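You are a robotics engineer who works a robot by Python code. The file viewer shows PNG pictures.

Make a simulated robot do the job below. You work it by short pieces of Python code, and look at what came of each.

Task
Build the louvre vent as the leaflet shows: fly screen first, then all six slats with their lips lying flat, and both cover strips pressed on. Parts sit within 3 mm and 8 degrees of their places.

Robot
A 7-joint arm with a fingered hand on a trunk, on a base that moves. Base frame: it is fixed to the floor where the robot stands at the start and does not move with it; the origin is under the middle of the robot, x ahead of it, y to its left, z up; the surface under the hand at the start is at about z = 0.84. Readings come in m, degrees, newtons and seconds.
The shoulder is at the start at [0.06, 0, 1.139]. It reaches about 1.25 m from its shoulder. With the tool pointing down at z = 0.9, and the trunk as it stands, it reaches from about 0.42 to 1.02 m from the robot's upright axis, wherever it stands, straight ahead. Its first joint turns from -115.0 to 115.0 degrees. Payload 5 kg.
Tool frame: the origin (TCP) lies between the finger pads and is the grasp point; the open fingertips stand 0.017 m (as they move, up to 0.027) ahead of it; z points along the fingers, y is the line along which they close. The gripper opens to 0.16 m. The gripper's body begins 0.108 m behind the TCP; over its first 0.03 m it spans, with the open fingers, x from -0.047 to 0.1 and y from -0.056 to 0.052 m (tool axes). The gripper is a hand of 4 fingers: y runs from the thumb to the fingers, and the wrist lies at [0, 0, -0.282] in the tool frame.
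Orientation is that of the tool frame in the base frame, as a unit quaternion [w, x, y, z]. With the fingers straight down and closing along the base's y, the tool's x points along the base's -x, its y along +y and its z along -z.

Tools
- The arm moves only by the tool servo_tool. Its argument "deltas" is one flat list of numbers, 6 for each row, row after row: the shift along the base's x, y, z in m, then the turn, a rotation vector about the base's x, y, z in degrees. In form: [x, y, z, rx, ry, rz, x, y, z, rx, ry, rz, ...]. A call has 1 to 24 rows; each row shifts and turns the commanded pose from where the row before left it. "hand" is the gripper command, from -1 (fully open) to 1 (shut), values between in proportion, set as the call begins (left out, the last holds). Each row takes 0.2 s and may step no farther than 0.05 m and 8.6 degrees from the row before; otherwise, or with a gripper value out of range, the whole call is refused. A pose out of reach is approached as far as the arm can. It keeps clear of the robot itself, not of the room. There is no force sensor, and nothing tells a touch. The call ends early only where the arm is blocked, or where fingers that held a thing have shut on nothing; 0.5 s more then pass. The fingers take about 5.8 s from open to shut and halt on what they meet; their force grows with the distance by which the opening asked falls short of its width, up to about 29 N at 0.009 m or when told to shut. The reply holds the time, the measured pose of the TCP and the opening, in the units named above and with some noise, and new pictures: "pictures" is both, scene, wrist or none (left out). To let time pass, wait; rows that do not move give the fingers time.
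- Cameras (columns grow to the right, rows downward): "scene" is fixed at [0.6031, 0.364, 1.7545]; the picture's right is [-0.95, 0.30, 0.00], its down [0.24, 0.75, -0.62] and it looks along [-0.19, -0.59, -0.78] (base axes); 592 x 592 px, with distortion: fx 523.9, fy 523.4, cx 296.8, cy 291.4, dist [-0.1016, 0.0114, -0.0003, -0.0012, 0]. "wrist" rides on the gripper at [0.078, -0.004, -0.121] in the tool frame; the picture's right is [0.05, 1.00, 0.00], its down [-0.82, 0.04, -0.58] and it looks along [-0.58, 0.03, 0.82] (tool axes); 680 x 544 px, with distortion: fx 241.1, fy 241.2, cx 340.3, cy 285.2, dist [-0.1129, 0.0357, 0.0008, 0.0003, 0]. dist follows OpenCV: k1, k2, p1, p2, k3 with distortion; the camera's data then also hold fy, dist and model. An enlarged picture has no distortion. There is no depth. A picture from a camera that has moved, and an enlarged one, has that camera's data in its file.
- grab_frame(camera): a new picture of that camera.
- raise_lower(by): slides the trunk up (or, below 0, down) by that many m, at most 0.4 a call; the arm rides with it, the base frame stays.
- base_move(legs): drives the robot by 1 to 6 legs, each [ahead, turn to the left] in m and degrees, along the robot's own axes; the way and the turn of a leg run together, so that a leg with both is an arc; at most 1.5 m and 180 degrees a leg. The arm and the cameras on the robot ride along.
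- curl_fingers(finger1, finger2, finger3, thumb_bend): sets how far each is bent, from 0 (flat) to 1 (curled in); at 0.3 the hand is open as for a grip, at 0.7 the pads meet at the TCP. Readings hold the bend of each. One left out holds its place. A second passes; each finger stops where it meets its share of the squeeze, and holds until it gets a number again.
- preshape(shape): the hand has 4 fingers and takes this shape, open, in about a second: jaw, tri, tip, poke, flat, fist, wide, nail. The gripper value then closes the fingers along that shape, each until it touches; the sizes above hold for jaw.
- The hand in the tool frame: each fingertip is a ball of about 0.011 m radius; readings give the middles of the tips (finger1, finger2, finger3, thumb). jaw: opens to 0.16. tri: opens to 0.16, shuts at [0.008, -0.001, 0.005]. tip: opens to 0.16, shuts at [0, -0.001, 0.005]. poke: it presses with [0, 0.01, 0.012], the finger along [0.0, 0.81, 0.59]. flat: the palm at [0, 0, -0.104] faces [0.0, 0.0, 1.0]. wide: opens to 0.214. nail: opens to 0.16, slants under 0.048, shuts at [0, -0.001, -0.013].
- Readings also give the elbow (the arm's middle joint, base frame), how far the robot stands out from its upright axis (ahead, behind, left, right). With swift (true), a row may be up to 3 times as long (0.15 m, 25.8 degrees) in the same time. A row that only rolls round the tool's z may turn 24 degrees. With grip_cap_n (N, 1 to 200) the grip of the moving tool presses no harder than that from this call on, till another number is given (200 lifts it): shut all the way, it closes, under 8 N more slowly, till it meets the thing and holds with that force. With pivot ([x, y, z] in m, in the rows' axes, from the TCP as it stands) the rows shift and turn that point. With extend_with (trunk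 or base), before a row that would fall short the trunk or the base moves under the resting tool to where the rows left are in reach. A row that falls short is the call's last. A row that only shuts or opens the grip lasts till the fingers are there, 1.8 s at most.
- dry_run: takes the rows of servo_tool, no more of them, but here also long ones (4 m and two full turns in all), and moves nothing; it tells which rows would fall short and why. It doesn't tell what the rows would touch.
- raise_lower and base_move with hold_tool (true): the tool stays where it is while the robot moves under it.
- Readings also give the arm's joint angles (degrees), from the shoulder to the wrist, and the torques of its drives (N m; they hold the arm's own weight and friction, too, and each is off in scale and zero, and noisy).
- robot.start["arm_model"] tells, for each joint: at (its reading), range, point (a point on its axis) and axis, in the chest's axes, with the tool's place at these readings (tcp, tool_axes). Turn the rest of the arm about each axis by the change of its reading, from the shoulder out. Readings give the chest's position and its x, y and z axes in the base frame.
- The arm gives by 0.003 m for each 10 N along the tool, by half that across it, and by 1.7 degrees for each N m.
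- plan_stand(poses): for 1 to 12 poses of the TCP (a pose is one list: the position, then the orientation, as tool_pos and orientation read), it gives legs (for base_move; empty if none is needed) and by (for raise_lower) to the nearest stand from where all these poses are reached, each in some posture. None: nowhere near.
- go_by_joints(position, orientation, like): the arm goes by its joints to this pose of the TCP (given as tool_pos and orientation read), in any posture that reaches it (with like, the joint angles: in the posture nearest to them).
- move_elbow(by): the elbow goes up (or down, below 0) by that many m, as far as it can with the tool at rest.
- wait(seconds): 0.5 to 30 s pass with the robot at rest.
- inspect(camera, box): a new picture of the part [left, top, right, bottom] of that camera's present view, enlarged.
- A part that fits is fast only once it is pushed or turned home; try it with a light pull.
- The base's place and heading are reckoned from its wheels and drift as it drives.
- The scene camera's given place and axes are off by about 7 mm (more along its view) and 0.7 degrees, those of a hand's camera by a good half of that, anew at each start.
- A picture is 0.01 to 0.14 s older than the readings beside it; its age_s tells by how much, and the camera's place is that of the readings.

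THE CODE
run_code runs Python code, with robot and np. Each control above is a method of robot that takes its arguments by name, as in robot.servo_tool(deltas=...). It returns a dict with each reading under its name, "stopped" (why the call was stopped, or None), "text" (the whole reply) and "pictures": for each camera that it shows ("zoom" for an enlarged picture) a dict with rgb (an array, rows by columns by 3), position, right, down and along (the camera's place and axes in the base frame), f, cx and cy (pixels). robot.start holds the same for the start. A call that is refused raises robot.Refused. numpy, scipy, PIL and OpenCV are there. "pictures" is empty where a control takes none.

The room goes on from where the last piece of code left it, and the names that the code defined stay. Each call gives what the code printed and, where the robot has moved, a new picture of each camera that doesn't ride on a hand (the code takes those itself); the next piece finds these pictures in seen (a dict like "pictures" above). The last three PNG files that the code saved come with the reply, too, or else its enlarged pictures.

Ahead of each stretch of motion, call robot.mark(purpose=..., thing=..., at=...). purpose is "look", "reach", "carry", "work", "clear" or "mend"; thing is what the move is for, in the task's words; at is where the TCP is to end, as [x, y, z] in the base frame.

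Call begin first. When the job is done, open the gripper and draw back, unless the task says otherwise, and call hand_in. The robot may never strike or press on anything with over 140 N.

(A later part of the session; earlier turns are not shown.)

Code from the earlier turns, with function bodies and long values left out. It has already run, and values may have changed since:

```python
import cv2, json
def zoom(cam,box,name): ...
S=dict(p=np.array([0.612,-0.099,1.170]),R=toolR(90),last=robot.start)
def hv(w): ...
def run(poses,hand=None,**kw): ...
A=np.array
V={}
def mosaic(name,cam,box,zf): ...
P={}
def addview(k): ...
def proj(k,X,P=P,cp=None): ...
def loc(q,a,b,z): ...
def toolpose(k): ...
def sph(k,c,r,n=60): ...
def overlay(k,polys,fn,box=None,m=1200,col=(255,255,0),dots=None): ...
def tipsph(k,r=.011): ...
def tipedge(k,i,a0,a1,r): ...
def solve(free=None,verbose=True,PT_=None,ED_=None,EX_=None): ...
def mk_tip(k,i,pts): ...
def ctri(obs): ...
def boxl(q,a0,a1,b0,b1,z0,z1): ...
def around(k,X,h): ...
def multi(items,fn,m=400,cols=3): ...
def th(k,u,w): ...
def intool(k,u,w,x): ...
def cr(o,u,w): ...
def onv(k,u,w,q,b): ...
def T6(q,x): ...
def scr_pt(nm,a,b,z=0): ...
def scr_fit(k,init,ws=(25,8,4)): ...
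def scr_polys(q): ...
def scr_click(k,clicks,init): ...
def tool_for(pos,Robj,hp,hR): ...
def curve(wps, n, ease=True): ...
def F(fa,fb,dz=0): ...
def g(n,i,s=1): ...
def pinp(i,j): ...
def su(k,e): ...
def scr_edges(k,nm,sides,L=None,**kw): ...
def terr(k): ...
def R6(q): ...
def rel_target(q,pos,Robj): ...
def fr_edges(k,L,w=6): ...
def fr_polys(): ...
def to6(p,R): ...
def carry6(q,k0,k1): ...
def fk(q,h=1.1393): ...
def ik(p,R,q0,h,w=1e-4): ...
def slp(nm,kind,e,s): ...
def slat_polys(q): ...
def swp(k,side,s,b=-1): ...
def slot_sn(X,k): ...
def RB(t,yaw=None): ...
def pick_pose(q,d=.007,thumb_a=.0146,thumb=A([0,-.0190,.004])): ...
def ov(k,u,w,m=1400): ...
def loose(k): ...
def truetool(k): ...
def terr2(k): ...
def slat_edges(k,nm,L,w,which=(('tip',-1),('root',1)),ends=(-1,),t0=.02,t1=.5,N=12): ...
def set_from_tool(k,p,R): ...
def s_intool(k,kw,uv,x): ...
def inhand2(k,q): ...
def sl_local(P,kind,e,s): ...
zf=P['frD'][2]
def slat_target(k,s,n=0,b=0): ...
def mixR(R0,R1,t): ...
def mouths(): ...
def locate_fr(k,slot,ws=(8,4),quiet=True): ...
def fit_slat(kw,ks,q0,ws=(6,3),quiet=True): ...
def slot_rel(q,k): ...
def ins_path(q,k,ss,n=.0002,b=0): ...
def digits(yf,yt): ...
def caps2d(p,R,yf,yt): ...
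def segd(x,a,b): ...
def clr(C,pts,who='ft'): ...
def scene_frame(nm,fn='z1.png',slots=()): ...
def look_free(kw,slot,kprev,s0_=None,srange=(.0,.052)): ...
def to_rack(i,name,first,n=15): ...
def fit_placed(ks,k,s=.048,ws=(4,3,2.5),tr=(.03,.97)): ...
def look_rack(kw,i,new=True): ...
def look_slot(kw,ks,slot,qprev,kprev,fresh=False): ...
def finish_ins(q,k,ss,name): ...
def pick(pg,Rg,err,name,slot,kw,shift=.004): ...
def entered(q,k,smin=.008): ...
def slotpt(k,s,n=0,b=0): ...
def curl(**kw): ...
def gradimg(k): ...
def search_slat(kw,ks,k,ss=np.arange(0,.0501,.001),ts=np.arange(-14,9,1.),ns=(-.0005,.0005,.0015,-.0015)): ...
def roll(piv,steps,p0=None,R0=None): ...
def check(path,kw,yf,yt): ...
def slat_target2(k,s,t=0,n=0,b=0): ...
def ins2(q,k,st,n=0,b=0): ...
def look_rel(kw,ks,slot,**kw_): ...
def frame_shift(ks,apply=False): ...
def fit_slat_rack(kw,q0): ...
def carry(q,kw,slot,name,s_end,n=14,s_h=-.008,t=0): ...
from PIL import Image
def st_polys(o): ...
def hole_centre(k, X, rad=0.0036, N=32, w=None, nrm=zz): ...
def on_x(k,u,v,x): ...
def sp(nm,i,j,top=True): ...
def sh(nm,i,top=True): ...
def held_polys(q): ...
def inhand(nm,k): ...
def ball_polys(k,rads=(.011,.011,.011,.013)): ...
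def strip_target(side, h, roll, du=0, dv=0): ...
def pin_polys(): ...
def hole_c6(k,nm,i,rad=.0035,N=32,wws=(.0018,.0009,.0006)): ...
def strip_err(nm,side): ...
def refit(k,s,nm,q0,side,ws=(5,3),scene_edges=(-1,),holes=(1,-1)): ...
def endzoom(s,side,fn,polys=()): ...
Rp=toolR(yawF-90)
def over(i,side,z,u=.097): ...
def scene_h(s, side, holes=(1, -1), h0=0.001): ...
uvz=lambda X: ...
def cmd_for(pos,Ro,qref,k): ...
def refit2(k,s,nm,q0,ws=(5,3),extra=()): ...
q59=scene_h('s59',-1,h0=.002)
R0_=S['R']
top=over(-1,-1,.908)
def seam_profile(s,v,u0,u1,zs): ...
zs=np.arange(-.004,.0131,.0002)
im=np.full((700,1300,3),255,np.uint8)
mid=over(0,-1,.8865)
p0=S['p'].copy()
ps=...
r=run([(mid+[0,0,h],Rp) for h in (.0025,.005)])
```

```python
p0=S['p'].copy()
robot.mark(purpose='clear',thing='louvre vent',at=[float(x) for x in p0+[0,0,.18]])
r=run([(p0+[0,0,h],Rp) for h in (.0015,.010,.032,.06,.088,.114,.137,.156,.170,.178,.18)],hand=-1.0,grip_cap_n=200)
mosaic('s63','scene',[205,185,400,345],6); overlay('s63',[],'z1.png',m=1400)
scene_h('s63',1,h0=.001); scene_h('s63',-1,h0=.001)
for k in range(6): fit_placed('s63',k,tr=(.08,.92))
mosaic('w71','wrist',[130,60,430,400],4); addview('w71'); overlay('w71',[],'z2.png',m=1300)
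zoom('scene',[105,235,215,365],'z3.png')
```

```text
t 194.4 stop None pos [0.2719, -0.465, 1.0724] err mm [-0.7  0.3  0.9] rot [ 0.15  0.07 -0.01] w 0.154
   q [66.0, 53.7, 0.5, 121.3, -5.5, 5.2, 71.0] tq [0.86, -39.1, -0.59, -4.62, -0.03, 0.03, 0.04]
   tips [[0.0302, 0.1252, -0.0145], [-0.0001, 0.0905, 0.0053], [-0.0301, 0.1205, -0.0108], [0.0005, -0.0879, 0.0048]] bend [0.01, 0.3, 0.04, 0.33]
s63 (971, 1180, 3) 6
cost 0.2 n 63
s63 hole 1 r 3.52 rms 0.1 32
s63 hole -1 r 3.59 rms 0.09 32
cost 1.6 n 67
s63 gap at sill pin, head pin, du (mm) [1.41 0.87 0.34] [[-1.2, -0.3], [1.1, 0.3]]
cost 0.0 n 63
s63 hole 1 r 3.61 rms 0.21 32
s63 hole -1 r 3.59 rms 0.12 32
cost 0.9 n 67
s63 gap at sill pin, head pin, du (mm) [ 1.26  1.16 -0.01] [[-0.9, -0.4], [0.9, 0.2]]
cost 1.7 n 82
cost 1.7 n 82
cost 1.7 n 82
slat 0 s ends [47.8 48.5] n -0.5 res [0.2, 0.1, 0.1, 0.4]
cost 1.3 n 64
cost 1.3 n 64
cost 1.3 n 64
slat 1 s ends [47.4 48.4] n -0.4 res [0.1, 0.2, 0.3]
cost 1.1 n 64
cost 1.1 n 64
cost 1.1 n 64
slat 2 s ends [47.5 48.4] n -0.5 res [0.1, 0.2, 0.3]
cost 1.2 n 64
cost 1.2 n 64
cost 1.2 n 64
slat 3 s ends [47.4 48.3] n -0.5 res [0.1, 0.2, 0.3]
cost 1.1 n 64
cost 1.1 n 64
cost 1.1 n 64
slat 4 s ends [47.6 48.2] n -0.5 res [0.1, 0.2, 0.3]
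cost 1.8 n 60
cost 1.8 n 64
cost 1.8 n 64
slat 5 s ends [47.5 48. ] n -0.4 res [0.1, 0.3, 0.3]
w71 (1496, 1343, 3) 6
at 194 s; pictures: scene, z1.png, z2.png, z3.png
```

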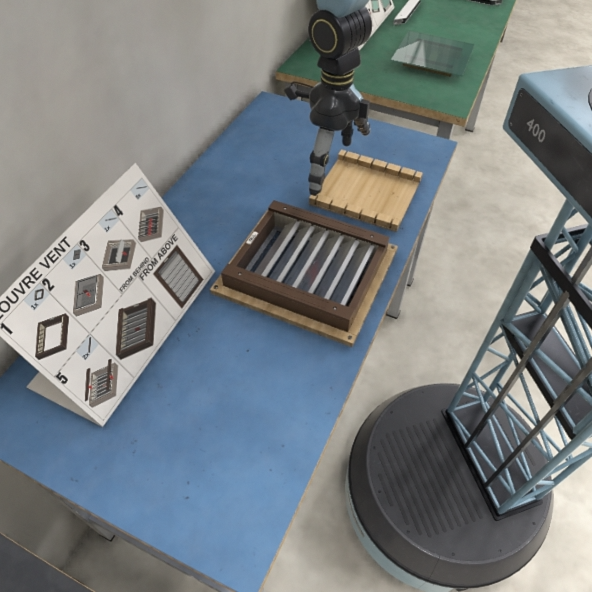

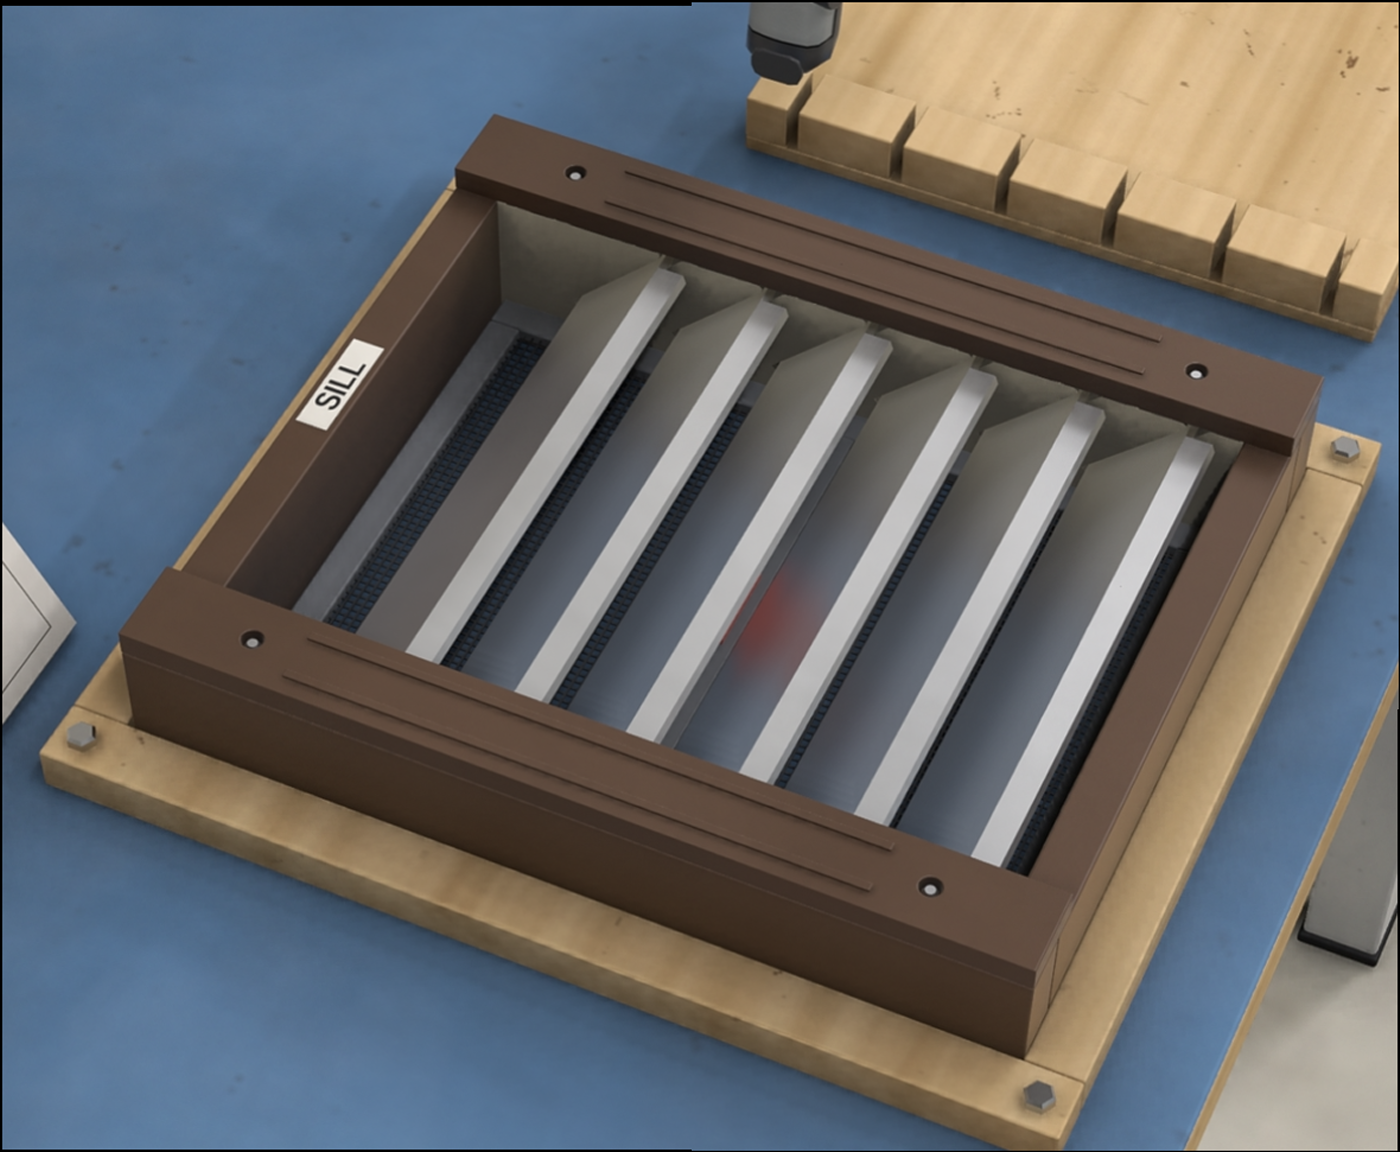

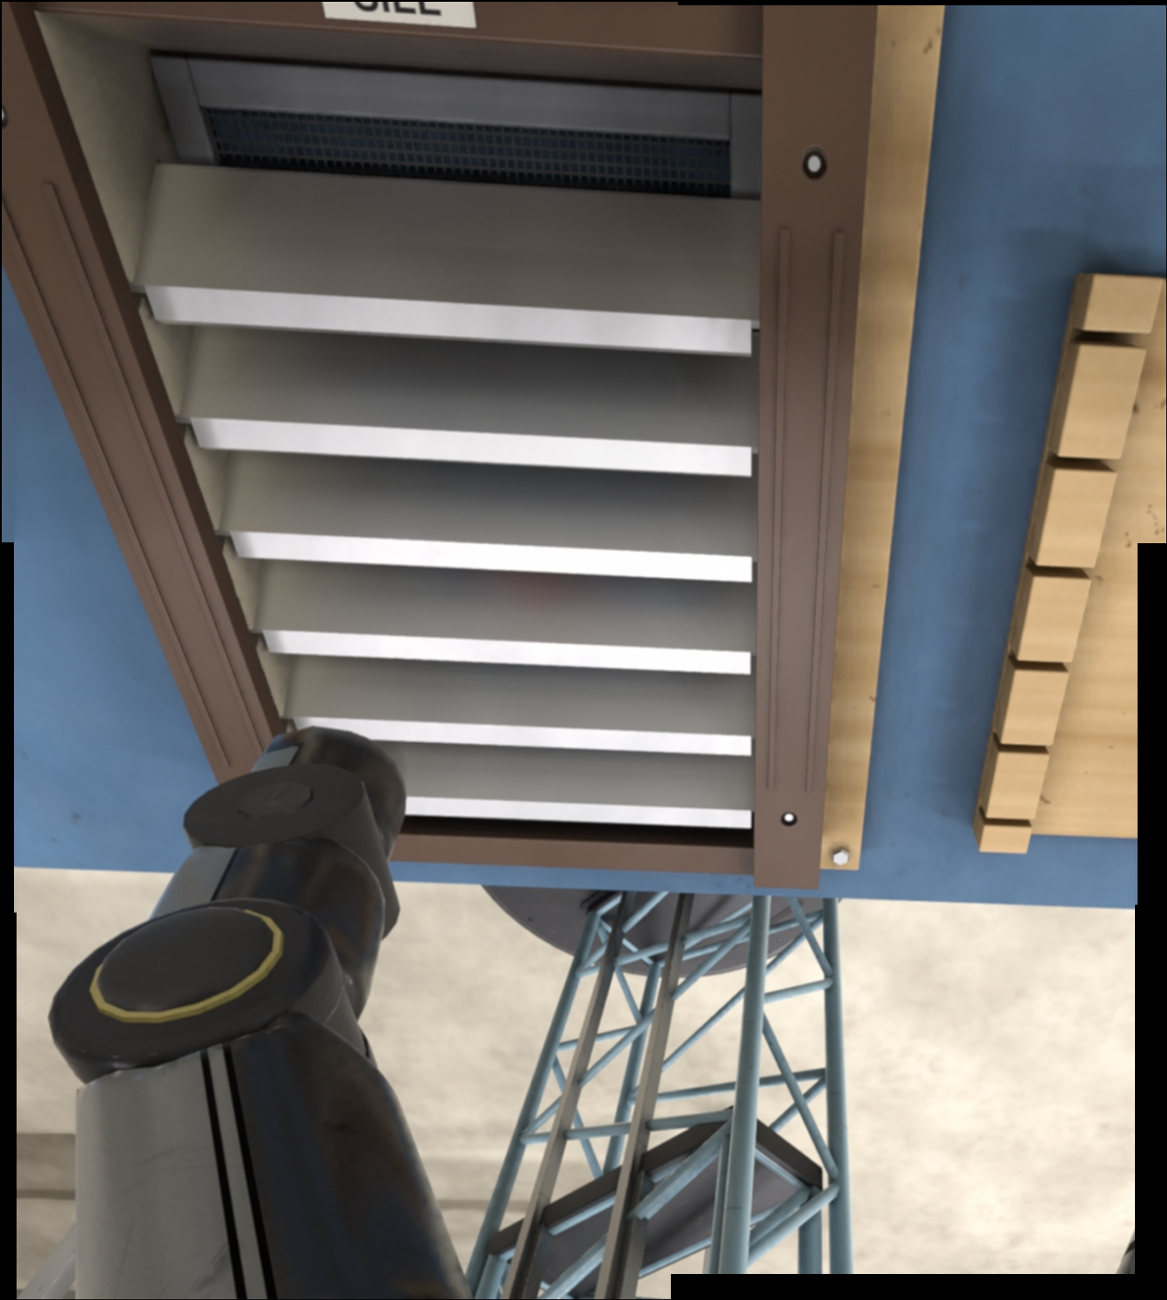

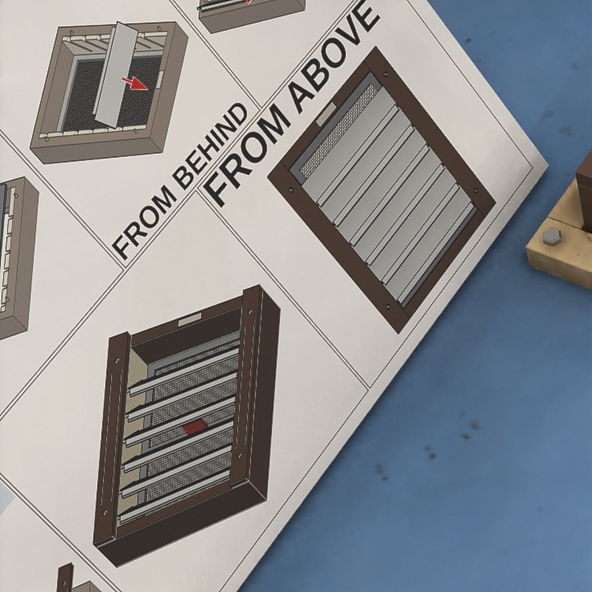

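Request:
hand_in()

```text
Handed in.
```

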